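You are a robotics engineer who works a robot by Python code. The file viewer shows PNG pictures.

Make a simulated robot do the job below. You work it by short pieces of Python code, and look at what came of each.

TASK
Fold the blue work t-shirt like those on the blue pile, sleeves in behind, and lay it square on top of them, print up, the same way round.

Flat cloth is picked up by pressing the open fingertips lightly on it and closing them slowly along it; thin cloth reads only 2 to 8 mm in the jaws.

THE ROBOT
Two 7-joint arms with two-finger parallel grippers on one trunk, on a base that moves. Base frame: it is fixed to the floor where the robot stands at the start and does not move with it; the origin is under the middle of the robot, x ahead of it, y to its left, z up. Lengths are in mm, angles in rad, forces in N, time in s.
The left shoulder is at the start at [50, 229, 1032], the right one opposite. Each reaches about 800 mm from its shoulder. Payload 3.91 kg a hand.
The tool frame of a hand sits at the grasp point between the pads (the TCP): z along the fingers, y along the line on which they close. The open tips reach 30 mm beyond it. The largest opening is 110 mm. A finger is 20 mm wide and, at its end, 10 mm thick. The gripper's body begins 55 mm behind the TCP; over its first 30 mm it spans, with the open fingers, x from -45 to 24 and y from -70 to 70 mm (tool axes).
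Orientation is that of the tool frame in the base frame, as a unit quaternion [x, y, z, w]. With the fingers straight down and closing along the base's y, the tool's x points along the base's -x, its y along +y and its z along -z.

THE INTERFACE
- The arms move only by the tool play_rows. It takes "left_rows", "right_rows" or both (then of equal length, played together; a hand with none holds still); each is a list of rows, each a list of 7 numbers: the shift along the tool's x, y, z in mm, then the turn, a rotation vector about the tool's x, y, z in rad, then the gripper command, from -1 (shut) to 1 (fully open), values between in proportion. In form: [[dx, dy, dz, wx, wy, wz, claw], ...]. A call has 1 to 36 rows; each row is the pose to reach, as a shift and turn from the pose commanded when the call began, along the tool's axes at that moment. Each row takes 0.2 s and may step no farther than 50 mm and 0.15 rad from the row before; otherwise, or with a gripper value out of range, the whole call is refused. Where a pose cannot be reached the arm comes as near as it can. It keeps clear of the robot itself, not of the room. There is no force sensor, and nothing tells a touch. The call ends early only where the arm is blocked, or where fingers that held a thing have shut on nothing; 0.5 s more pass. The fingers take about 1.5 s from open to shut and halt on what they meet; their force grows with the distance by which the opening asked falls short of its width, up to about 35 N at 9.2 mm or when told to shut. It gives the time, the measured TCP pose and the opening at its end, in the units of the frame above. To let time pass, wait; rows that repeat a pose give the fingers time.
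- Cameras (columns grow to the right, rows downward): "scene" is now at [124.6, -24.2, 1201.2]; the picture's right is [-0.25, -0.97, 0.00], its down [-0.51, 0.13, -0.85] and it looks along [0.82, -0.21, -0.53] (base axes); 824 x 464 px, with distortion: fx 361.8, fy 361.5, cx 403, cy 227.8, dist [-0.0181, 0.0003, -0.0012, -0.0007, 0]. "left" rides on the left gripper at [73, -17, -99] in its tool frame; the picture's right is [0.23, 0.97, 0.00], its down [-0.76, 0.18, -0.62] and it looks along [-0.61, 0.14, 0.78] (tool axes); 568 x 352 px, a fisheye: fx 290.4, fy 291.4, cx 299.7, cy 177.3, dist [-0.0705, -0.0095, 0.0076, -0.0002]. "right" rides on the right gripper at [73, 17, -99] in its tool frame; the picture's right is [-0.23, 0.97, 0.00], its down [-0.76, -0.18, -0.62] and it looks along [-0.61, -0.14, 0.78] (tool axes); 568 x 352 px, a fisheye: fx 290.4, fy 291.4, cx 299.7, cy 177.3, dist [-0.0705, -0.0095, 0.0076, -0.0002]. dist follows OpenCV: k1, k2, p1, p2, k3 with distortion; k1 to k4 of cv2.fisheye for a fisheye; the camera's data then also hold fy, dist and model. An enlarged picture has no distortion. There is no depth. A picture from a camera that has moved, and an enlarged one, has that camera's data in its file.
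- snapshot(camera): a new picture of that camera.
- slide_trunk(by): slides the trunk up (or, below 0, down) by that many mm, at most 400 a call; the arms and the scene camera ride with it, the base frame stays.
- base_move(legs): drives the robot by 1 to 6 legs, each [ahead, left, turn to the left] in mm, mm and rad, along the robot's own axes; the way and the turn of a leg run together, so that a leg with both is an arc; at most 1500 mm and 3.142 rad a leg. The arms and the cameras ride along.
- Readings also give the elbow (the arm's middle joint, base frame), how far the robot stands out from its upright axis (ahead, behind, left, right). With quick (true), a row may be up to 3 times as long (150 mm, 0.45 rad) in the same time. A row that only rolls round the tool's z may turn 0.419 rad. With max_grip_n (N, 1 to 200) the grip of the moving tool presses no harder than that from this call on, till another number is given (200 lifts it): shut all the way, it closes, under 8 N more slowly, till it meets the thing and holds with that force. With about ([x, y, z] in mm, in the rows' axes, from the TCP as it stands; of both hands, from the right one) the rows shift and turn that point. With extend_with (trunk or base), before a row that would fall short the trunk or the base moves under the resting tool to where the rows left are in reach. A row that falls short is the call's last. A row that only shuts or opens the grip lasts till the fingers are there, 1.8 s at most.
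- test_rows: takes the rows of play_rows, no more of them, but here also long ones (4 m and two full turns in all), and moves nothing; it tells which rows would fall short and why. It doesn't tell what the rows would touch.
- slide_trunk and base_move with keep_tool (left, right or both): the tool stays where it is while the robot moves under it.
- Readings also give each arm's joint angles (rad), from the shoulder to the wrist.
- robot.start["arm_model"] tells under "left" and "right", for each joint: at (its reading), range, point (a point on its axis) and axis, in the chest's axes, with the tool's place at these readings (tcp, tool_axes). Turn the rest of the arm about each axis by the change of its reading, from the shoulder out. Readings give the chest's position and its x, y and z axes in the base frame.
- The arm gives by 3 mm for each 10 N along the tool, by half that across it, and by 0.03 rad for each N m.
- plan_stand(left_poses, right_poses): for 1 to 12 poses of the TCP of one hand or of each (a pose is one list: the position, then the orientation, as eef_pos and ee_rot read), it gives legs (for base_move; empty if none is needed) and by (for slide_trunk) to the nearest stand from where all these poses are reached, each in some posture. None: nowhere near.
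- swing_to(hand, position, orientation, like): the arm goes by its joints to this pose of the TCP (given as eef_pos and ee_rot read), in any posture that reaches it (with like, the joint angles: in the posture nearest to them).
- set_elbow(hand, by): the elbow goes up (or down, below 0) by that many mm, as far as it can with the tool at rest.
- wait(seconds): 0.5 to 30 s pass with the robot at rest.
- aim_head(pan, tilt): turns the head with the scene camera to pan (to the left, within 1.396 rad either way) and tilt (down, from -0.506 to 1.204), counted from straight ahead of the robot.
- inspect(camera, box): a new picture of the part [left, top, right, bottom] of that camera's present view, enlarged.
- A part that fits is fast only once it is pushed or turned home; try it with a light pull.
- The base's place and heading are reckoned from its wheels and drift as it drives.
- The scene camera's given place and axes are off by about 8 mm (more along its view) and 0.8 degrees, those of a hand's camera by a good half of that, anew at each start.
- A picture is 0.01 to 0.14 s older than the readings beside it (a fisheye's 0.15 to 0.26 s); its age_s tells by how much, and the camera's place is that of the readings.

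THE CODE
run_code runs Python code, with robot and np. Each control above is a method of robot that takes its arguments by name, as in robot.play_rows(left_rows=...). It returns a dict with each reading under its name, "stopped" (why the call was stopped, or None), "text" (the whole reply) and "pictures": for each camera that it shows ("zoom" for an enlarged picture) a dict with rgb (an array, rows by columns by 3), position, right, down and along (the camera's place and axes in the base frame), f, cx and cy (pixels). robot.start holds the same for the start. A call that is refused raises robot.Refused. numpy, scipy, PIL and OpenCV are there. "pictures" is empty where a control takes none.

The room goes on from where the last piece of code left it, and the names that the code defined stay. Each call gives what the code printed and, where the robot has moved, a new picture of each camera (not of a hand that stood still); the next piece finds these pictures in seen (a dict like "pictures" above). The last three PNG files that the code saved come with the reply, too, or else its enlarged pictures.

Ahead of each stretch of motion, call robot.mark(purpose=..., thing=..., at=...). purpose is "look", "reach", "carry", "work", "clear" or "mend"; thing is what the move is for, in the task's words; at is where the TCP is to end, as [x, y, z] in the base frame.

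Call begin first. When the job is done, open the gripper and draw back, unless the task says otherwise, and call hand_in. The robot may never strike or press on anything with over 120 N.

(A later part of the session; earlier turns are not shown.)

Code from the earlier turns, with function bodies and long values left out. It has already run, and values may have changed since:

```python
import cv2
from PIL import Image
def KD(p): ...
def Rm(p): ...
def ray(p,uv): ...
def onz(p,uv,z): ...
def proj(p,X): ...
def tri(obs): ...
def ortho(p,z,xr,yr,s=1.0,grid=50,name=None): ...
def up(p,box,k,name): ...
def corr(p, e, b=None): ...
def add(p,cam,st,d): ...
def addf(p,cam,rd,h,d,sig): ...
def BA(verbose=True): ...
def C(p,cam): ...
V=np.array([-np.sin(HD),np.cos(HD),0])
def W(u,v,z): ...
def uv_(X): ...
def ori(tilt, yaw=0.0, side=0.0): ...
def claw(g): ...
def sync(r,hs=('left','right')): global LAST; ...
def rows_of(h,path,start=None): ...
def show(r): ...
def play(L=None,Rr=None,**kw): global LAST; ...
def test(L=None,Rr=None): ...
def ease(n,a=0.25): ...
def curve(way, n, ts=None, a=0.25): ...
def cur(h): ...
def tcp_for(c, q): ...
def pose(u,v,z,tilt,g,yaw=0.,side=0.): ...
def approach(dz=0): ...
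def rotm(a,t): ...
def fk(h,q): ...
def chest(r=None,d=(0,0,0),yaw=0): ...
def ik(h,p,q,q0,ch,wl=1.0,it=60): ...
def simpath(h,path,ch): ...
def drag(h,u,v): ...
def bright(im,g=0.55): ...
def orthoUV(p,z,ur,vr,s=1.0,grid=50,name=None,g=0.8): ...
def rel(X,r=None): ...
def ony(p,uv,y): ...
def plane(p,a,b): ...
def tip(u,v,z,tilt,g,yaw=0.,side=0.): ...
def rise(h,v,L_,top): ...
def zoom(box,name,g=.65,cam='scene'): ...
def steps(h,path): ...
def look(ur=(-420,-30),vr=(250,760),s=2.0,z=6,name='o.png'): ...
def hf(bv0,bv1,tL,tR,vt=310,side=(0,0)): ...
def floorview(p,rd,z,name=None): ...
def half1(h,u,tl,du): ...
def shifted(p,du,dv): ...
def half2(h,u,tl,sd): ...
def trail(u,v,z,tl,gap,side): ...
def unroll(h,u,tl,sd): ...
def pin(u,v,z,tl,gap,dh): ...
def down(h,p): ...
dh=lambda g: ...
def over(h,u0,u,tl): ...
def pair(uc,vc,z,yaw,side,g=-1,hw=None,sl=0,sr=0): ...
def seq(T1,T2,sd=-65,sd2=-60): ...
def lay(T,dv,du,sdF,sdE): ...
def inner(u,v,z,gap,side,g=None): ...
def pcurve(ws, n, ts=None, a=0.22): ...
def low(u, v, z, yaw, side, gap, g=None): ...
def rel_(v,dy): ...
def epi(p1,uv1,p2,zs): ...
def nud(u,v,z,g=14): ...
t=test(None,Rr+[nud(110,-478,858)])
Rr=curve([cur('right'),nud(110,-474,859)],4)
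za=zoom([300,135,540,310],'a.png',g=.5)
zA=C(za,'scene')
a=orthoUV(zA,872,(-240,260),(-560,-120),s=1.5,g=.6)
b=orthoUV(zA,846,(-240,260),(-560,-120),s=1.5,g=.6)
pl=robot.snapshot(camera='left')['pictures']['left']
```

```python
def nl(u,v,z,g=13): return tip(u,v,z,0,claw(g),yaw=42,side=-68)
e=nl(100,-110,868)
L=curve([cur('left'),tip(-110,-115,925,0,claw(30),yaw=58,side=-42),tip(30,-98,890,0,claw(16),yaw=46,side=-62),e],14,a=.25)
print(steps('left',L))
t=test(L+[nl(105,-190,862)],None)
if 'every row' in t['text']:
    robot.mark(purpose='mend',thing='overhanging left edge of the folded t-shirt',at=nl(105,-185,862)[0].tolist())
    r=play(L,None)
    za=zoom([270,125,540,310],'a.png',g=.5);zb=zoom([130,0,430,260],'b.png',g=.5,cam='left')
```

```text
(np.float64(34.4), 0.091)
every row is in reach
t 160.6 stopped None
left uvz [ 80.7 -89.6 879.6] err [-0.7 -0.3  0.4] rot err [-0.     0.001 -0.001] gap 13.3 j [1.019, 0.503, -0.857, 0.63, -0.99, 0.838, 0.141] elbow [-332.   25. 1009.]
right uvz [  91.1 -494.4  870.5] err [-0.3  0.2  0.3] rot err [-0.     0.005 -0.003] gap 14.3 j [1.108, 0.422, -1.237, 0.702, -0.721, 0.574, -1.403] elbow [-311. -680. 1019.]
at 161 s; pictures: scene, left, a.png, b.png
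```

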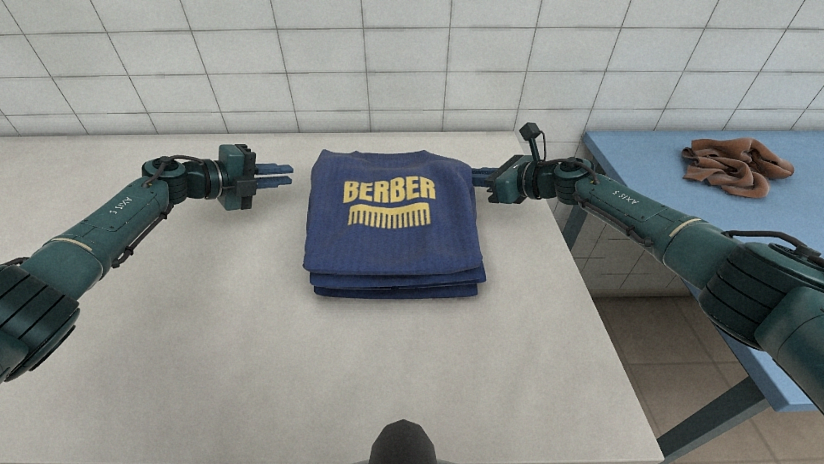

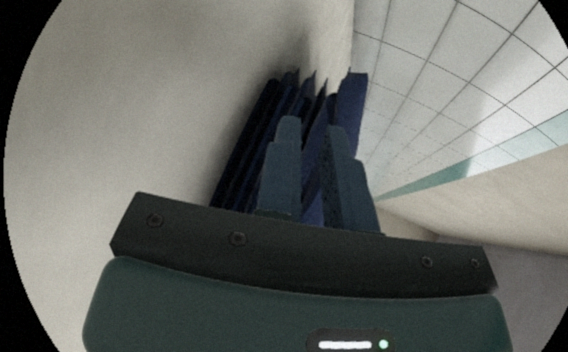

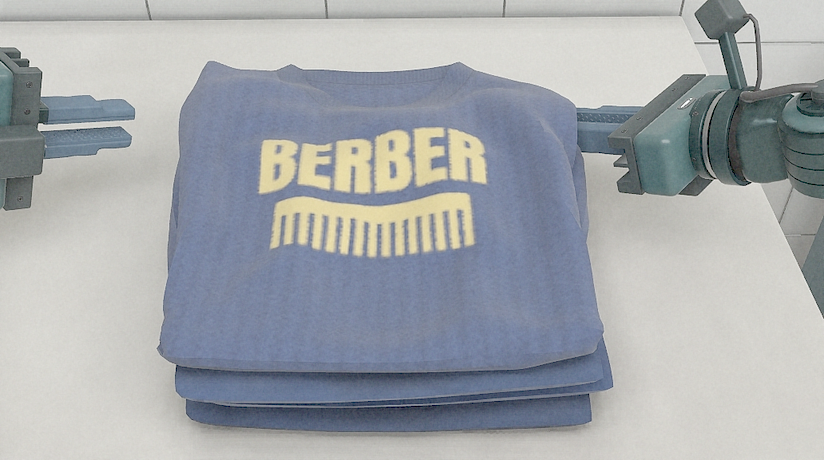

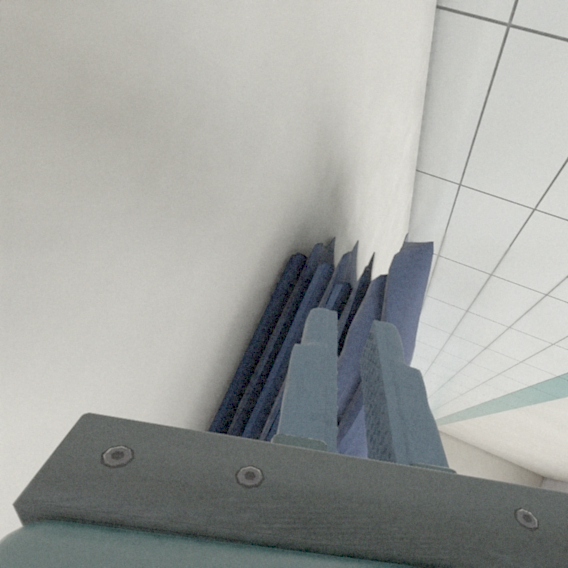

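```python
zB=C(zb,'left');zA=C(za,'scene')
X,e=tri([(zB,(432,243)),(zA,(208,62))]);print('shoulder',uv_(X).round(0),e)
z2=zoom([250,50,390,230],'b.png',g=.42,cam='left');z2c=C(z2,'left')
im=bright(z2['rgb'],.42).copy()
for v,col in((-160,(255,0,0)),):
    for z in(840,850,860,870,880,890):
        q=proj(z2c,[W(u,v,z) for u in range(0,200,5)])
        for i,(x,y) in enumerate(q): cv2.circle(im,(int(x),int(y)),2 if i==21 else 1,(0,255,0) if i==21 else col,-1)
        cv2.putText(im,str(z),(int(q[-1][0])-10,int(q[-1][1])-6),0,.35,col,1)
Image.fromarray(cv2.resize(im,None,fx=1.6,fy=1.6,interpolation=cv2.INTER_CUBIC)).save('b.png')
```

```text
shoulder [ 179. -169.  878.] [array([-1.2,  0.3]), array([-0.2, -0.8])]
at 161 s; pictures: b.png
```

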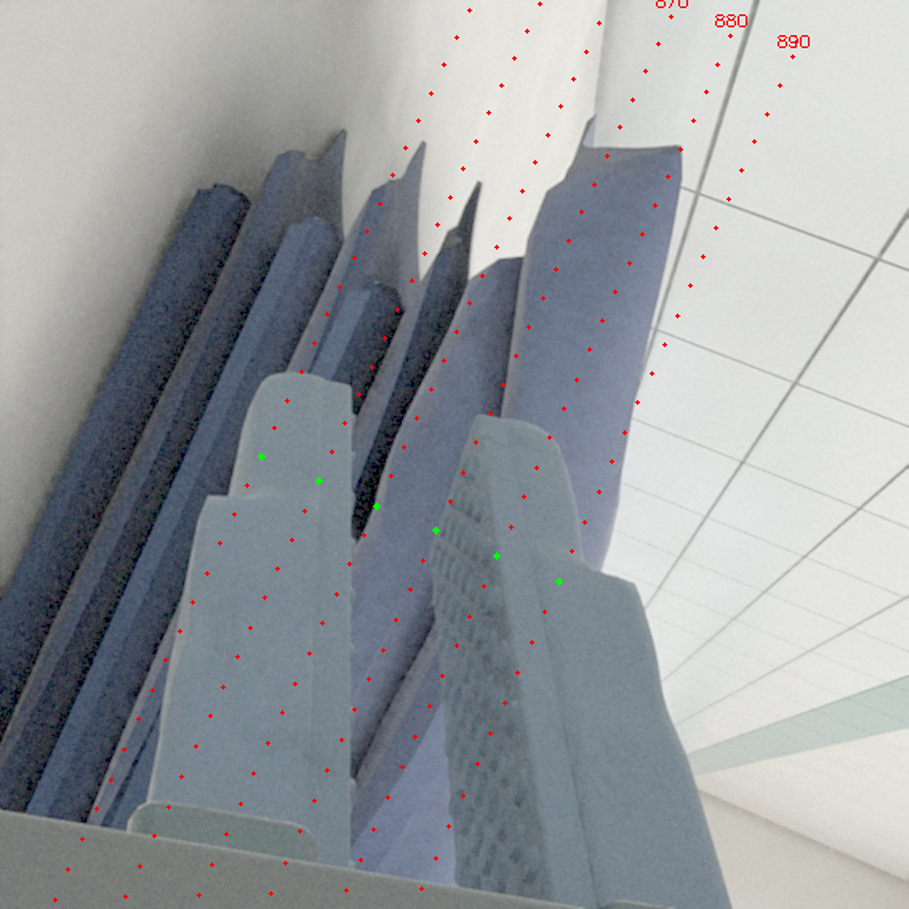

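```python
L=curve([cur('left'),nl(105,-146,866,0),nl(105,-174,866,0)],8,ts=[0,3,8],a=.2)
r=play(L,None)
za=zoom([270,125,540,310],'a.png',g=.5);zb=zoom([230,40,410,230],'b.png',g=.45,cam='left')
orthoUV(C(za,'scene'),872,(-240,260),(-560,-120),s=1.6,g=.6,name='c.png');
```

```text
t 162.5 stopped None
left uvz [  86.1 -153.4  877.6] err [-0.3 -0.1  0.4] rot err [-0.     0.001 -0.001] gap 0.0 j [1.012, 0.442, -0.916, 0.717, -1.042, 0.705, 0.244] elbow [-326.    6. 1002.]
right uvz [  91.1 -494.4  870.4] err [-0.3  0.2  0.2] rot err [0.001 0.004 0.001] gap 14.3 j [1.107, 0.422, -1.237, 0.702, -0.721, 0.574, -1.403] elbow [-311. -680. 1019.]
at 163 s; pictures: scene, left, a.png, b.png, c.png
```

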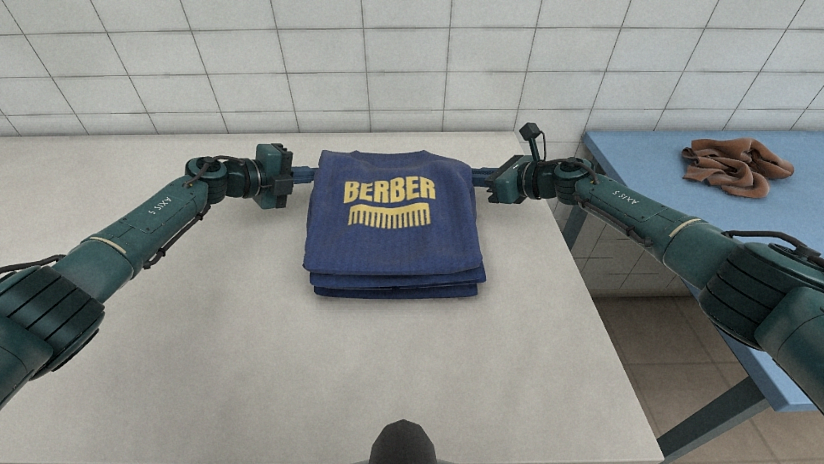

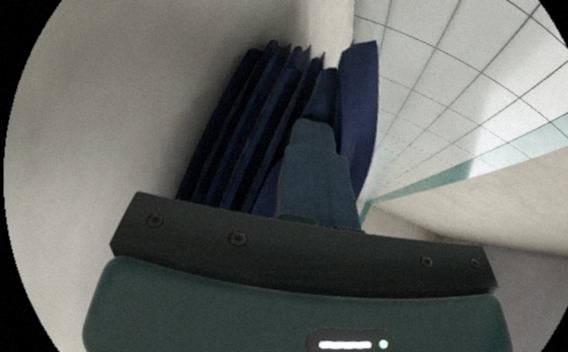

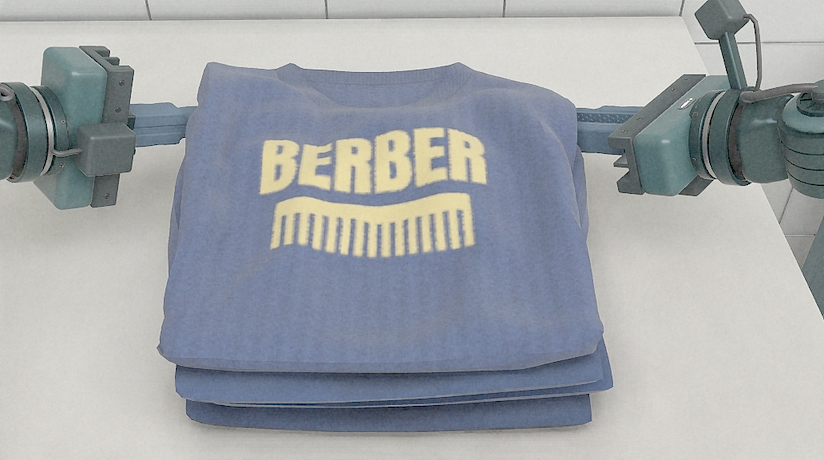

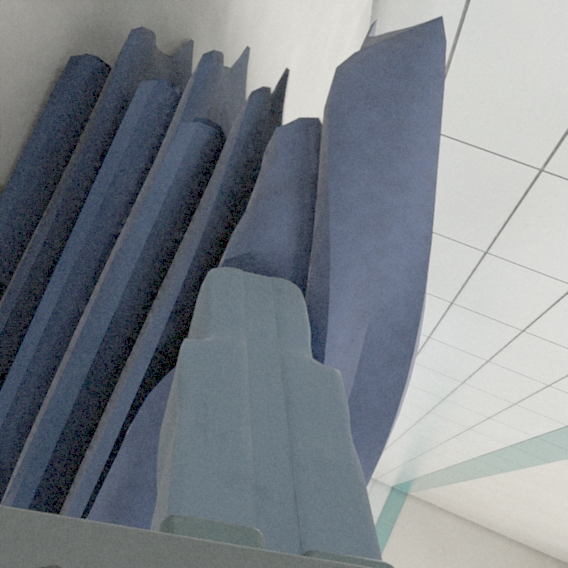

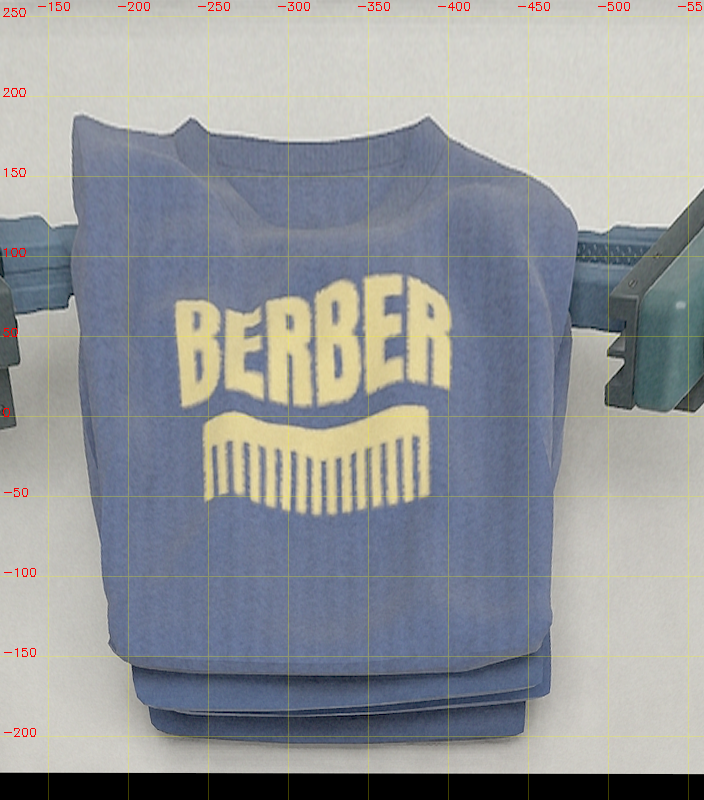

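```python
L=curve([cur('left'),nl(104,-195,868,0)],4)
r=play(L,None)
za=zoom([270,125,540,310],'a.png',g=.5);zb=zoom([230,20,410,230],'b.png',g=.45,cam='left')
orthoUV(C(za,'scene'),872,(-240,260),(-560,-120),s=1.6,g=.6,name='c.png');
```

```text
t 163.7 stopped None
left uvz [  85.2 -174.4  878.7] err [-0.2 -0.1 -0.5] rot err [-0.003  0.    -0.   ] gap 0.0 j [1.011, 0.429, -0.946, 0.764, -1.066, 0.656, 0.298] elbow [-325.    3. 1000.]
right uvz [  91.1 -494.4  870.3] err [-0.3  0.2  0.1] rot err [ 0.001  0.005 -0.002] gap 14.3 j [1.107, 0.422, -1.237, 0.702, -0.721, 0.574, -1.403] elbow [-311. -680. 1019.]
at 164 s; pictures: scene, left, a.png, b.png, c.png
```

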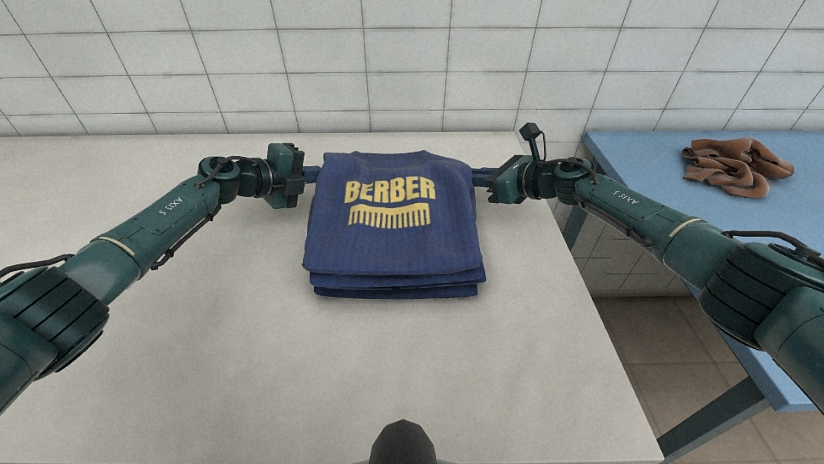

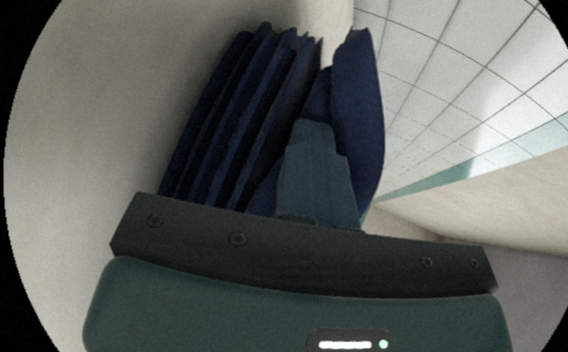

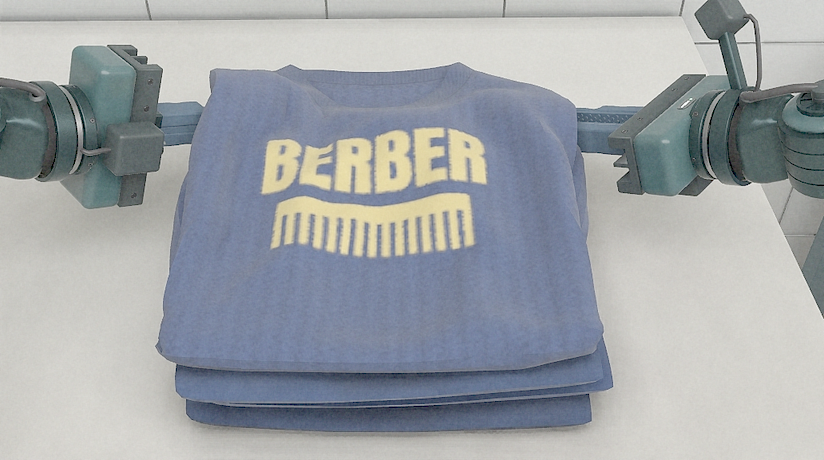

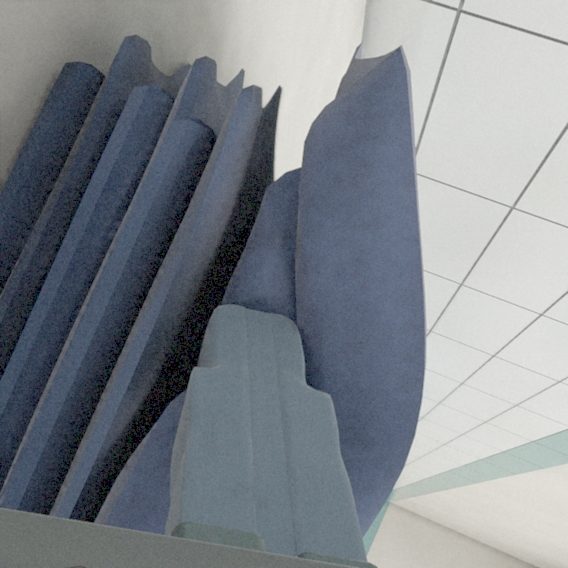

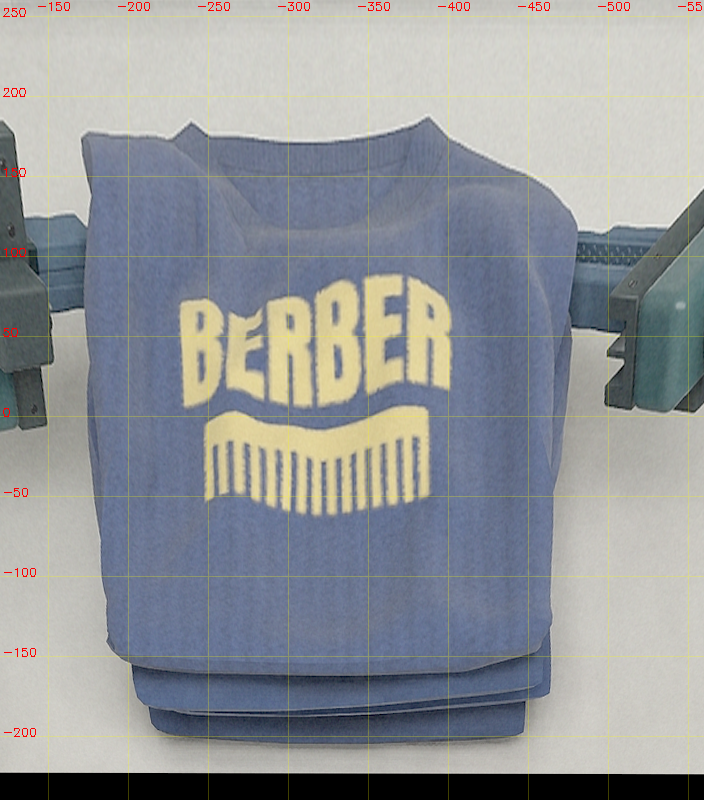

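```python
L=curve([cur('left'),nl(103,-176,864,0),nl(100,-155,853,0),nl(85,-105,862,0)],10,ts=[0,2.5,5.5,10],a=.2)
Rr=curve([cur('right'),nud(109,-490,851),nud(105,-512,840),nud(90,-565,855)],10,ts=[0,2.5,5.5,10],a=.2)
t=test(L,Rr)
if 'every row' in t['text']:
    robot.mark(purpose='clear',thing='folded blue t-shirt on the blue pile',at=L[-1][0].tolist())
    r=play(L,Rr)
    za=zoom([270,125,540,310],'a.png',g=.5);zb=zoom([200,20,420,230],'b.png',g=.45,cam='left')
    orthoUV(C(za,'scene'),872,(-240,260),(-560,-120),s=1.6,g=.6,name='c.png');
```

```text
every row is in reach
t 166.3 stopped None
left uvz [ 66.  -84.3 872.9] err [-0.4  0.  -0.3] rot err [ 0.001  0.003 -0.001] gap 0.0 j [0.962, 0.565, -0.859, 0.745, -0.984, 0.805, 0.171] elbow [-347.   42. 1000.]
right uvz [  71.3 -585.   865.9] err [-0.1  0.7 -0.3] rot err [ 0.     0.004 -0.002] gap 14.6 j [1.052, 0.578, -1.148, 0.714, -0.681, 0.721, -1.503] elbow [-336. -724. 1017.]
at 166 s; pictures: scene, right, left, a.png, b.png, c.png
```

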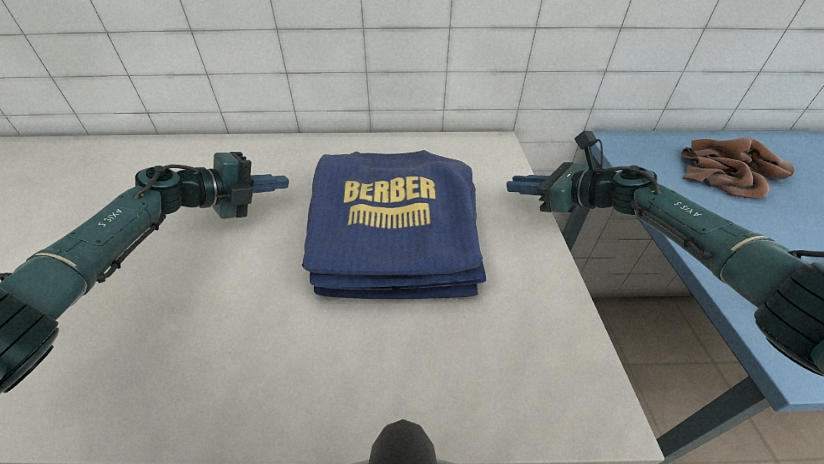

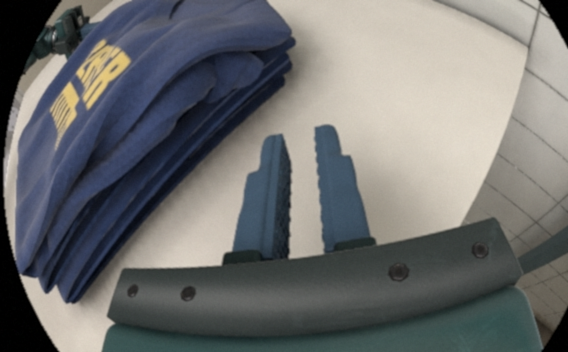

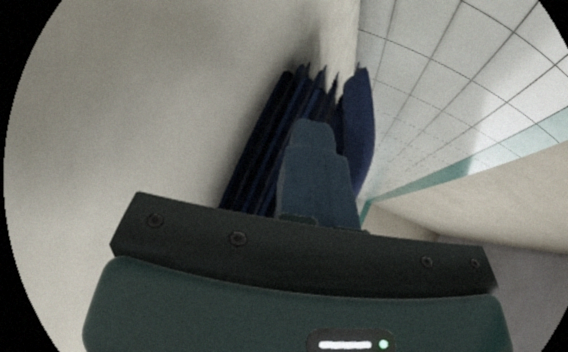

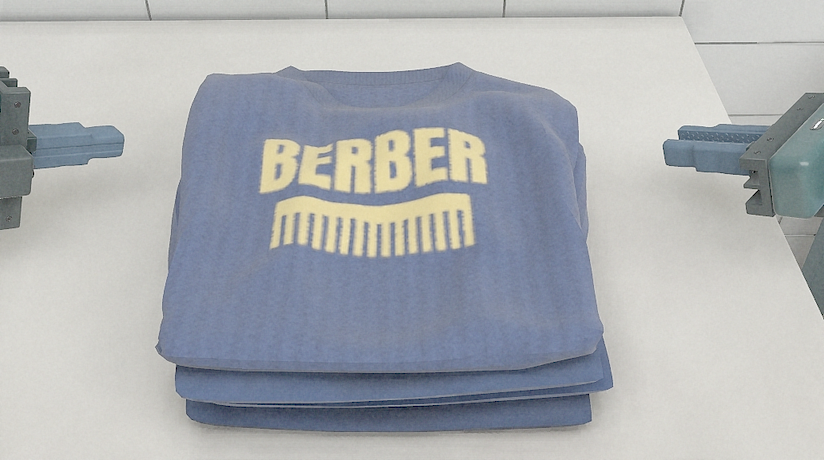

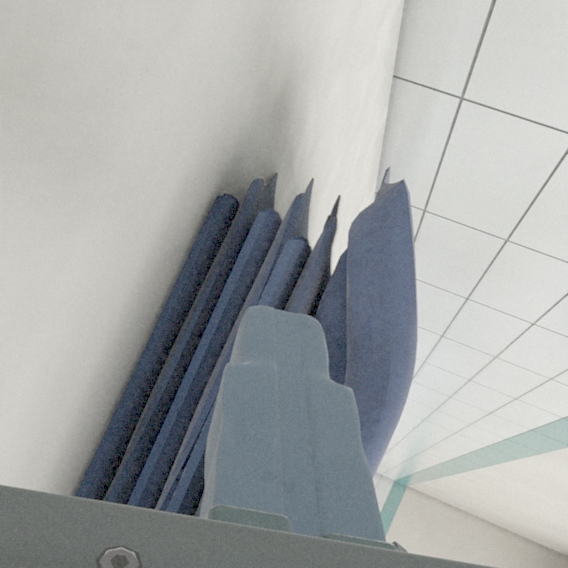

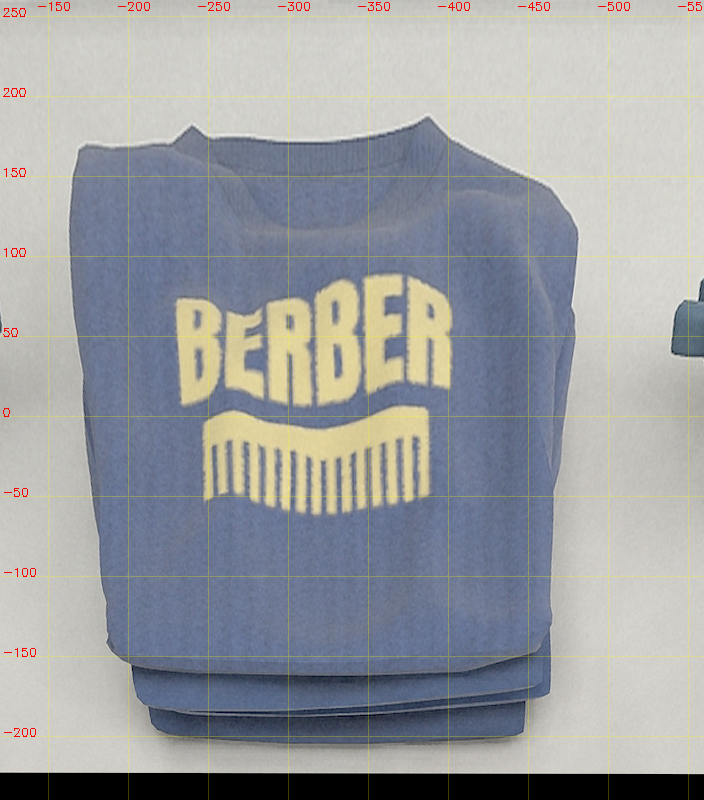

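```python
S22=dict(seen)
zc=zoom([100,0,320,180],'a.png',g=.5,cam='right');zC=C(zc,'right');zA=C(za,'scene')
zd=zoom([10,100,220,320],'b.png',g=.5,cam='right')
pr=C(S22['right'],'right');sc=C(S22['scene'],'scene')
print('pile bottom right edge',uv_(onz(pr,[(286,84),(200,150),(73,303)],802)).round(0).tolist())
print('front of third shirt',uv_(onz(zA,[(176,388),(611,385)],846)).round(0).tolist(),'own front',uv_(onz(zA,[(157,348),(603,333)],868)).round(0).tolist())
```

```text
pile bottom right edge [[151.0, -473.0, 802.0], [57.0, -461.0, 802.0], [-156.0, -459.0, 802.0]]
front of third shirt [[-153.0, -197.0, 846.0], [-151.0, -470.0, 846.0]] own front [[-139.0, -186.0, 868.0], [-127.0, -465.0, 868.0]]
at 166 s; pictures: a.png, b.png
```

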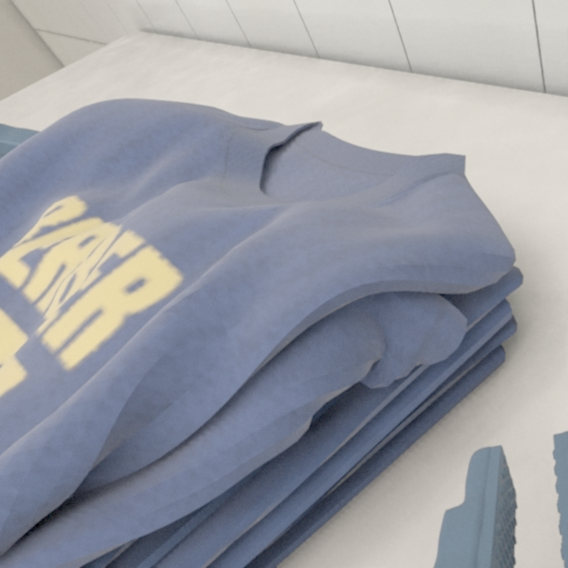

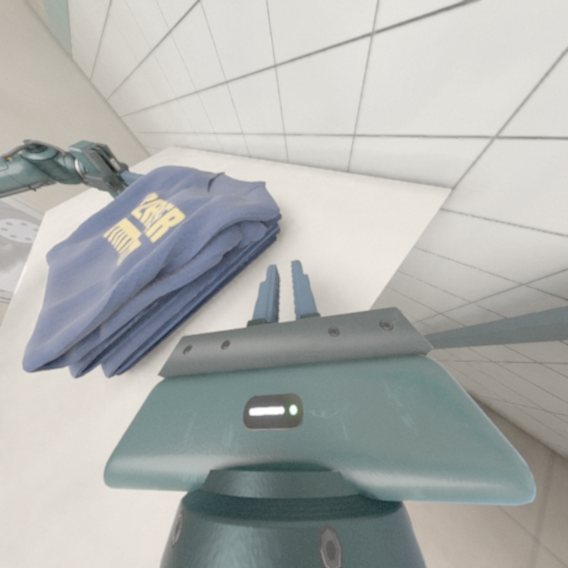

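```python
zB=C(zb,'left')
def onv(p,uv,v):
    d=ray(p,uv);o=p['position'];t=(v-uv_(o)[1])/(d@V);return uv_(o+d*t[:,None]).round(0).tolist()
for v in(-175,-200,-230): print(v,onv(zB,[(412,220),(417,300),(414,380),(395,440)],v))
for v in(-200,-230): print('R cam',v,onv(zC,[(60,122),(120,100),(200,105)],v))
print('pile far-left tips',[onv(zB,[(339,197),(312,179),(222,195),(300,238)],v) for v in(-185,-200)])
print('own low edge',onv(zB,[(347,300),(352,225),(403,181)],-168))
```

```text
-175 [[163.0, -175.0, 877.0], [136.0, -175.0, 890.0], [108.0, -175.0, 901.0], [85.0, -175.0, 903.0]]
-200 [[176.0, -200.0, 875.0], [145.0, -200.0, 890.0], [114.0, -200.0, 902.0], [89.0, -200.0, 904.0]]
-230 [[191.0, -230.0, 873.0], [157.0, -230.0, 890.0], [122.0, -230.0, 903.0], [94.0, -230.0, 906.0]]
R cam -200 [[83.0, -200.0, 904.0], [119.0, -200.0, 900.0], [158.0, -200.0, 881.0]]
R cam -230 [[81.0, -230.0, 909.0], [114.0, -230.0, 905.0], [151.0, -230.0, 888.0]]
pile far-left tips [[[167.0, -185.0, 846.0], [170.0, -185.0, 833.0], [151.0, -185.0, 802.0], [146.0, -185.0, 839.0]], [[175.0, -200.0, 843.0], [178.0, -200.0, 829.0], [158.0, -200.0, 796.0], [152.0, -200.0, 835.0]]]
own low edge [[124.0, -168.0, 868.0], [150.0, -168.0, 858.0], [172.0, -168.0, 868.0]]
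at 166 s; pictures: none, as the robot has not moved
```

```python
def nl2(u,v,z,g=0,side=-62): return tip(u,v,z,0,claw(g),yaw=42,side=side)
L=curve([cur('left'),nl2(98,-135,915),nl2(106,-196,922),nl2(106,-216,880)],12,ts=[0,3.5,7,12],a=.2)
L+=[L[-1]]+curve([L[-1],nl2(104,-212,925),nl2(80,-150,945)],7,ts=[0,4,7])
print(steps('left',L))
t=test(L,None)
if 'every row' in t['text']:
    robot.mark(purpose='work',thing='pat the folded t-shirt flat',at=nl2(106,-216,880)[0].tolist())
    r=play(L,None)
    za=zoom([270,125,540,310],'a.png',g=.5);zc=zoom([100,0,320,180],'b.png',g=.5,cam='right');zC=C(zc,'right')
    orthoUV(C(za,'scene'),872,(-240,260),(-560,-120),s=1.6,g=.6,name='c.png');
```

```text
(np.float64(32.8), 0.036)
every row is in reach
t 170.7 stopped None
left uvz [  61.  -130.6  958.8] err [-1.2 -0.3 -0.3] rot err [-0.001 -0.004  0.002] gap 0.0 j [1.152, 0.684, -1.098, 1.086, -1.21, 0.707, 0.707] elbow [-343.   70. 1049.]
right uvz [  71.2 -585.2  866. ] err [-0.2  0.5 -0.2] rot err [ 0.002  0.003 -0.001] gap 14.6 j [1.052, 0.578, -1.147, 0.712, -0.681, 0.723, -1.504] elbow [-336. -724. 1017.]
at 171 s; pictures: scene, left, a.png, b.png, c.png
```

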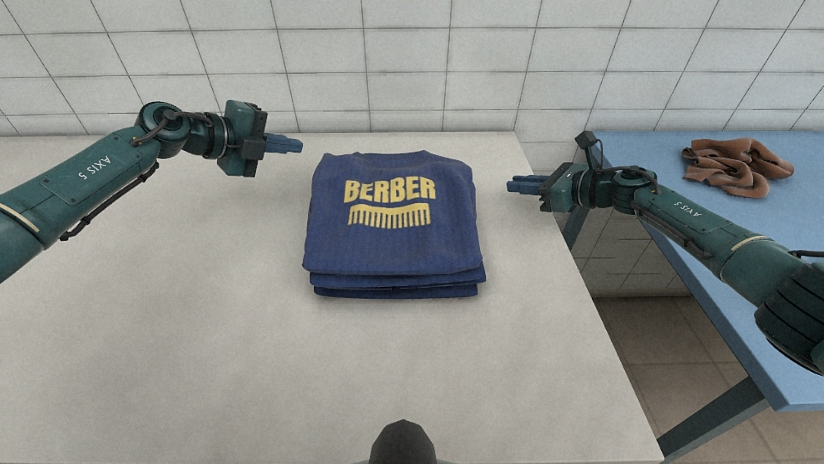

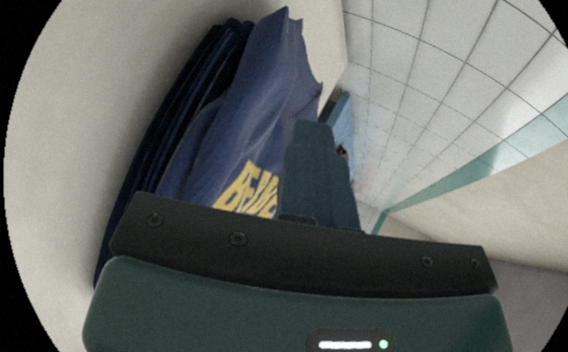

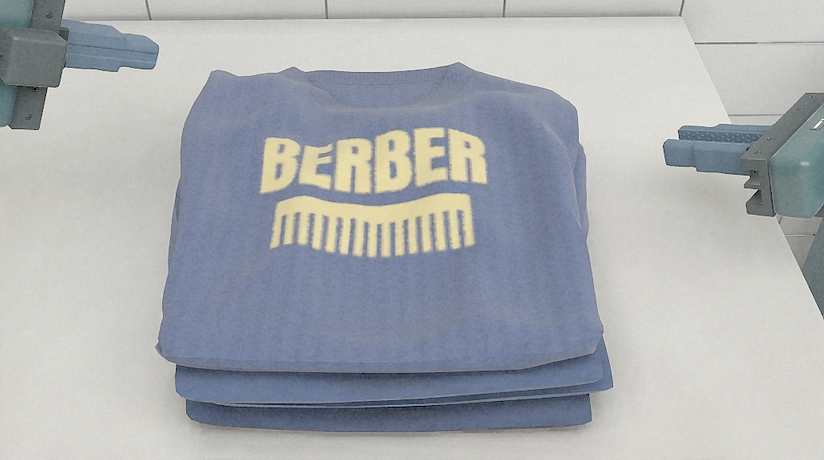

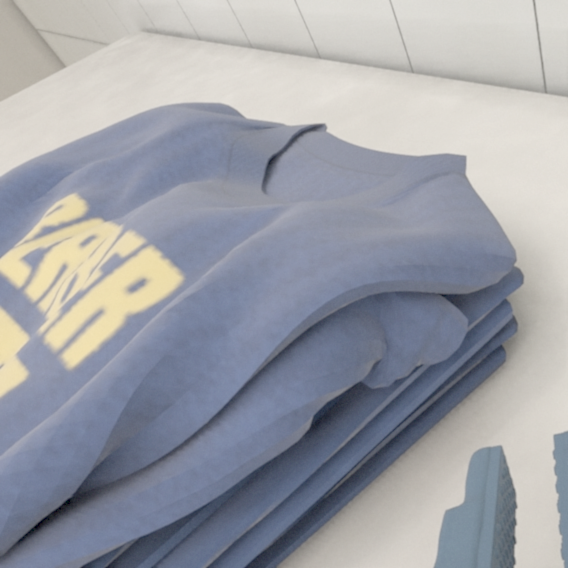

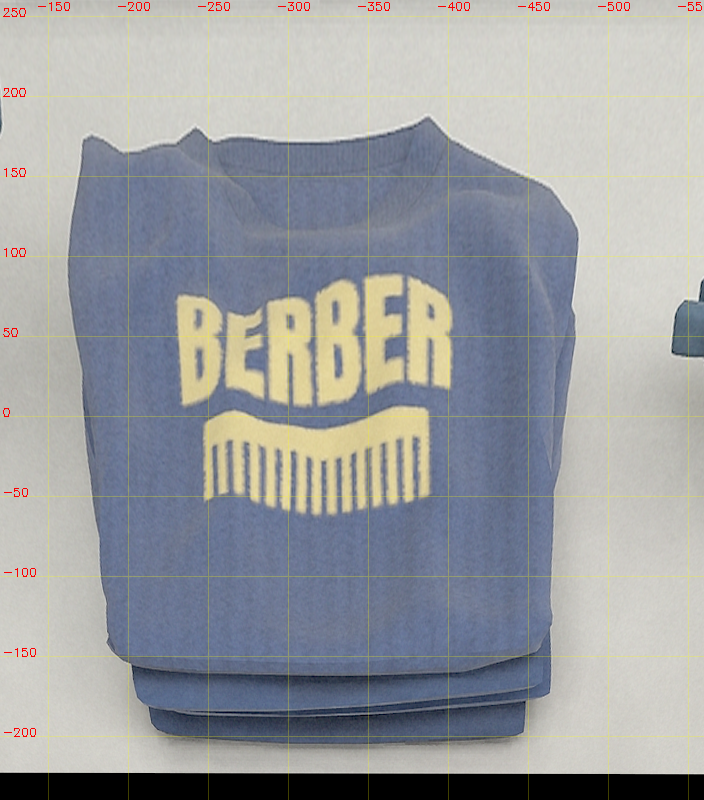

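```python
print('peak',onv(zC,[(60,146),(120,122),(190,104)],-205))
eL=tip(-130,-60,985,0,1.,yaw=42,side=-42);eR=tip(-130,-615,985,45,1.,yaw=40)
L=curve([cur('left'),eL],10);Rr=curve([cur('right'),eR],10)
print(steps('left',L),steps('right',Rr))
t=test(L,Rr)
if 'every row' in t['text']:
    robot.mark(purpose='clear',thing='blue pile',at=eL[0].tolist())
    r=play(L,Rr)
    za=zoom([270,125,540,310],'a.png',g=.6)
```

```text
peak [[73.0, -205.0, 898.0], [109.0, -205.0, 894.0], [152.0, -205.0, 885.0]]
(np.float64(28.9), 0.044) (np.float64(33.3), 0.054)
every row is in reach
t 173.2 stopped None
left uvz [-144.4  -44.9 1007. ] err [-0.9  0.1 -0.3] rot err [-0.001  0.004  0.002] gap 110.0 j [1.237, 1.36, -1.18, 1.92, -1.374, 0.958, 1.213] elbow [-495.  187. 1124.]
right uvz [-146.3 -628.5 1006.3] err [-0.   0.1  0.1] rot err [-0.     0.001 -0.006] gap 110.0 j [1.735, 1.407, -1.761, 2.03, -1.484, 0.752, -0.106] elbow [-505. -873. 1152.]
at 173 s; pictures: scene, right, left, a.png
```

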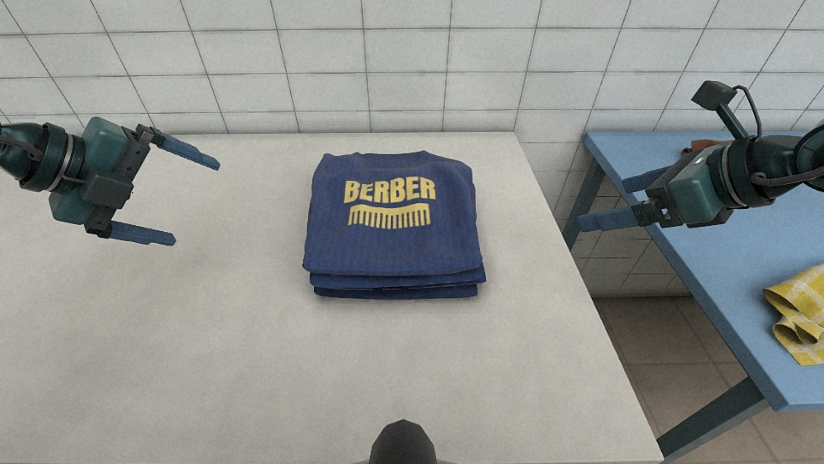

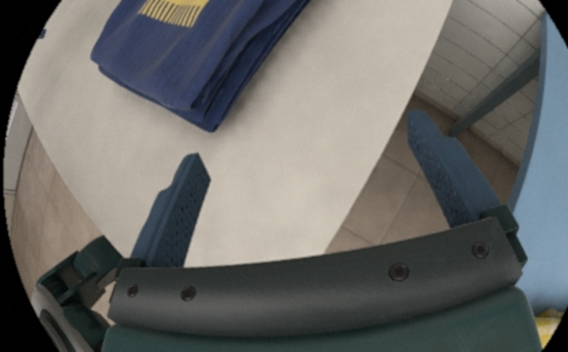

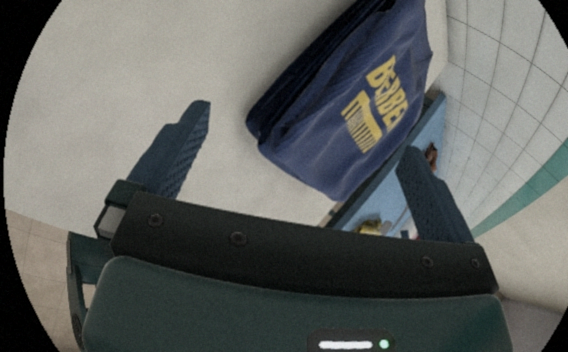

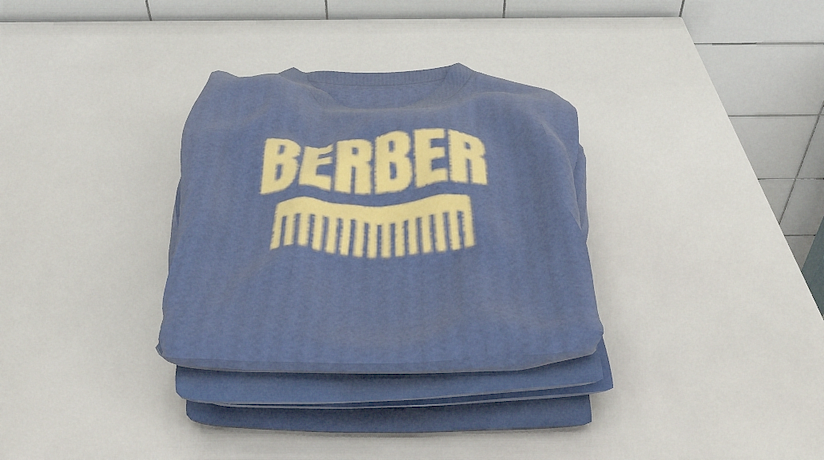

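Request:
hand_in()

```text
Handed in.
```

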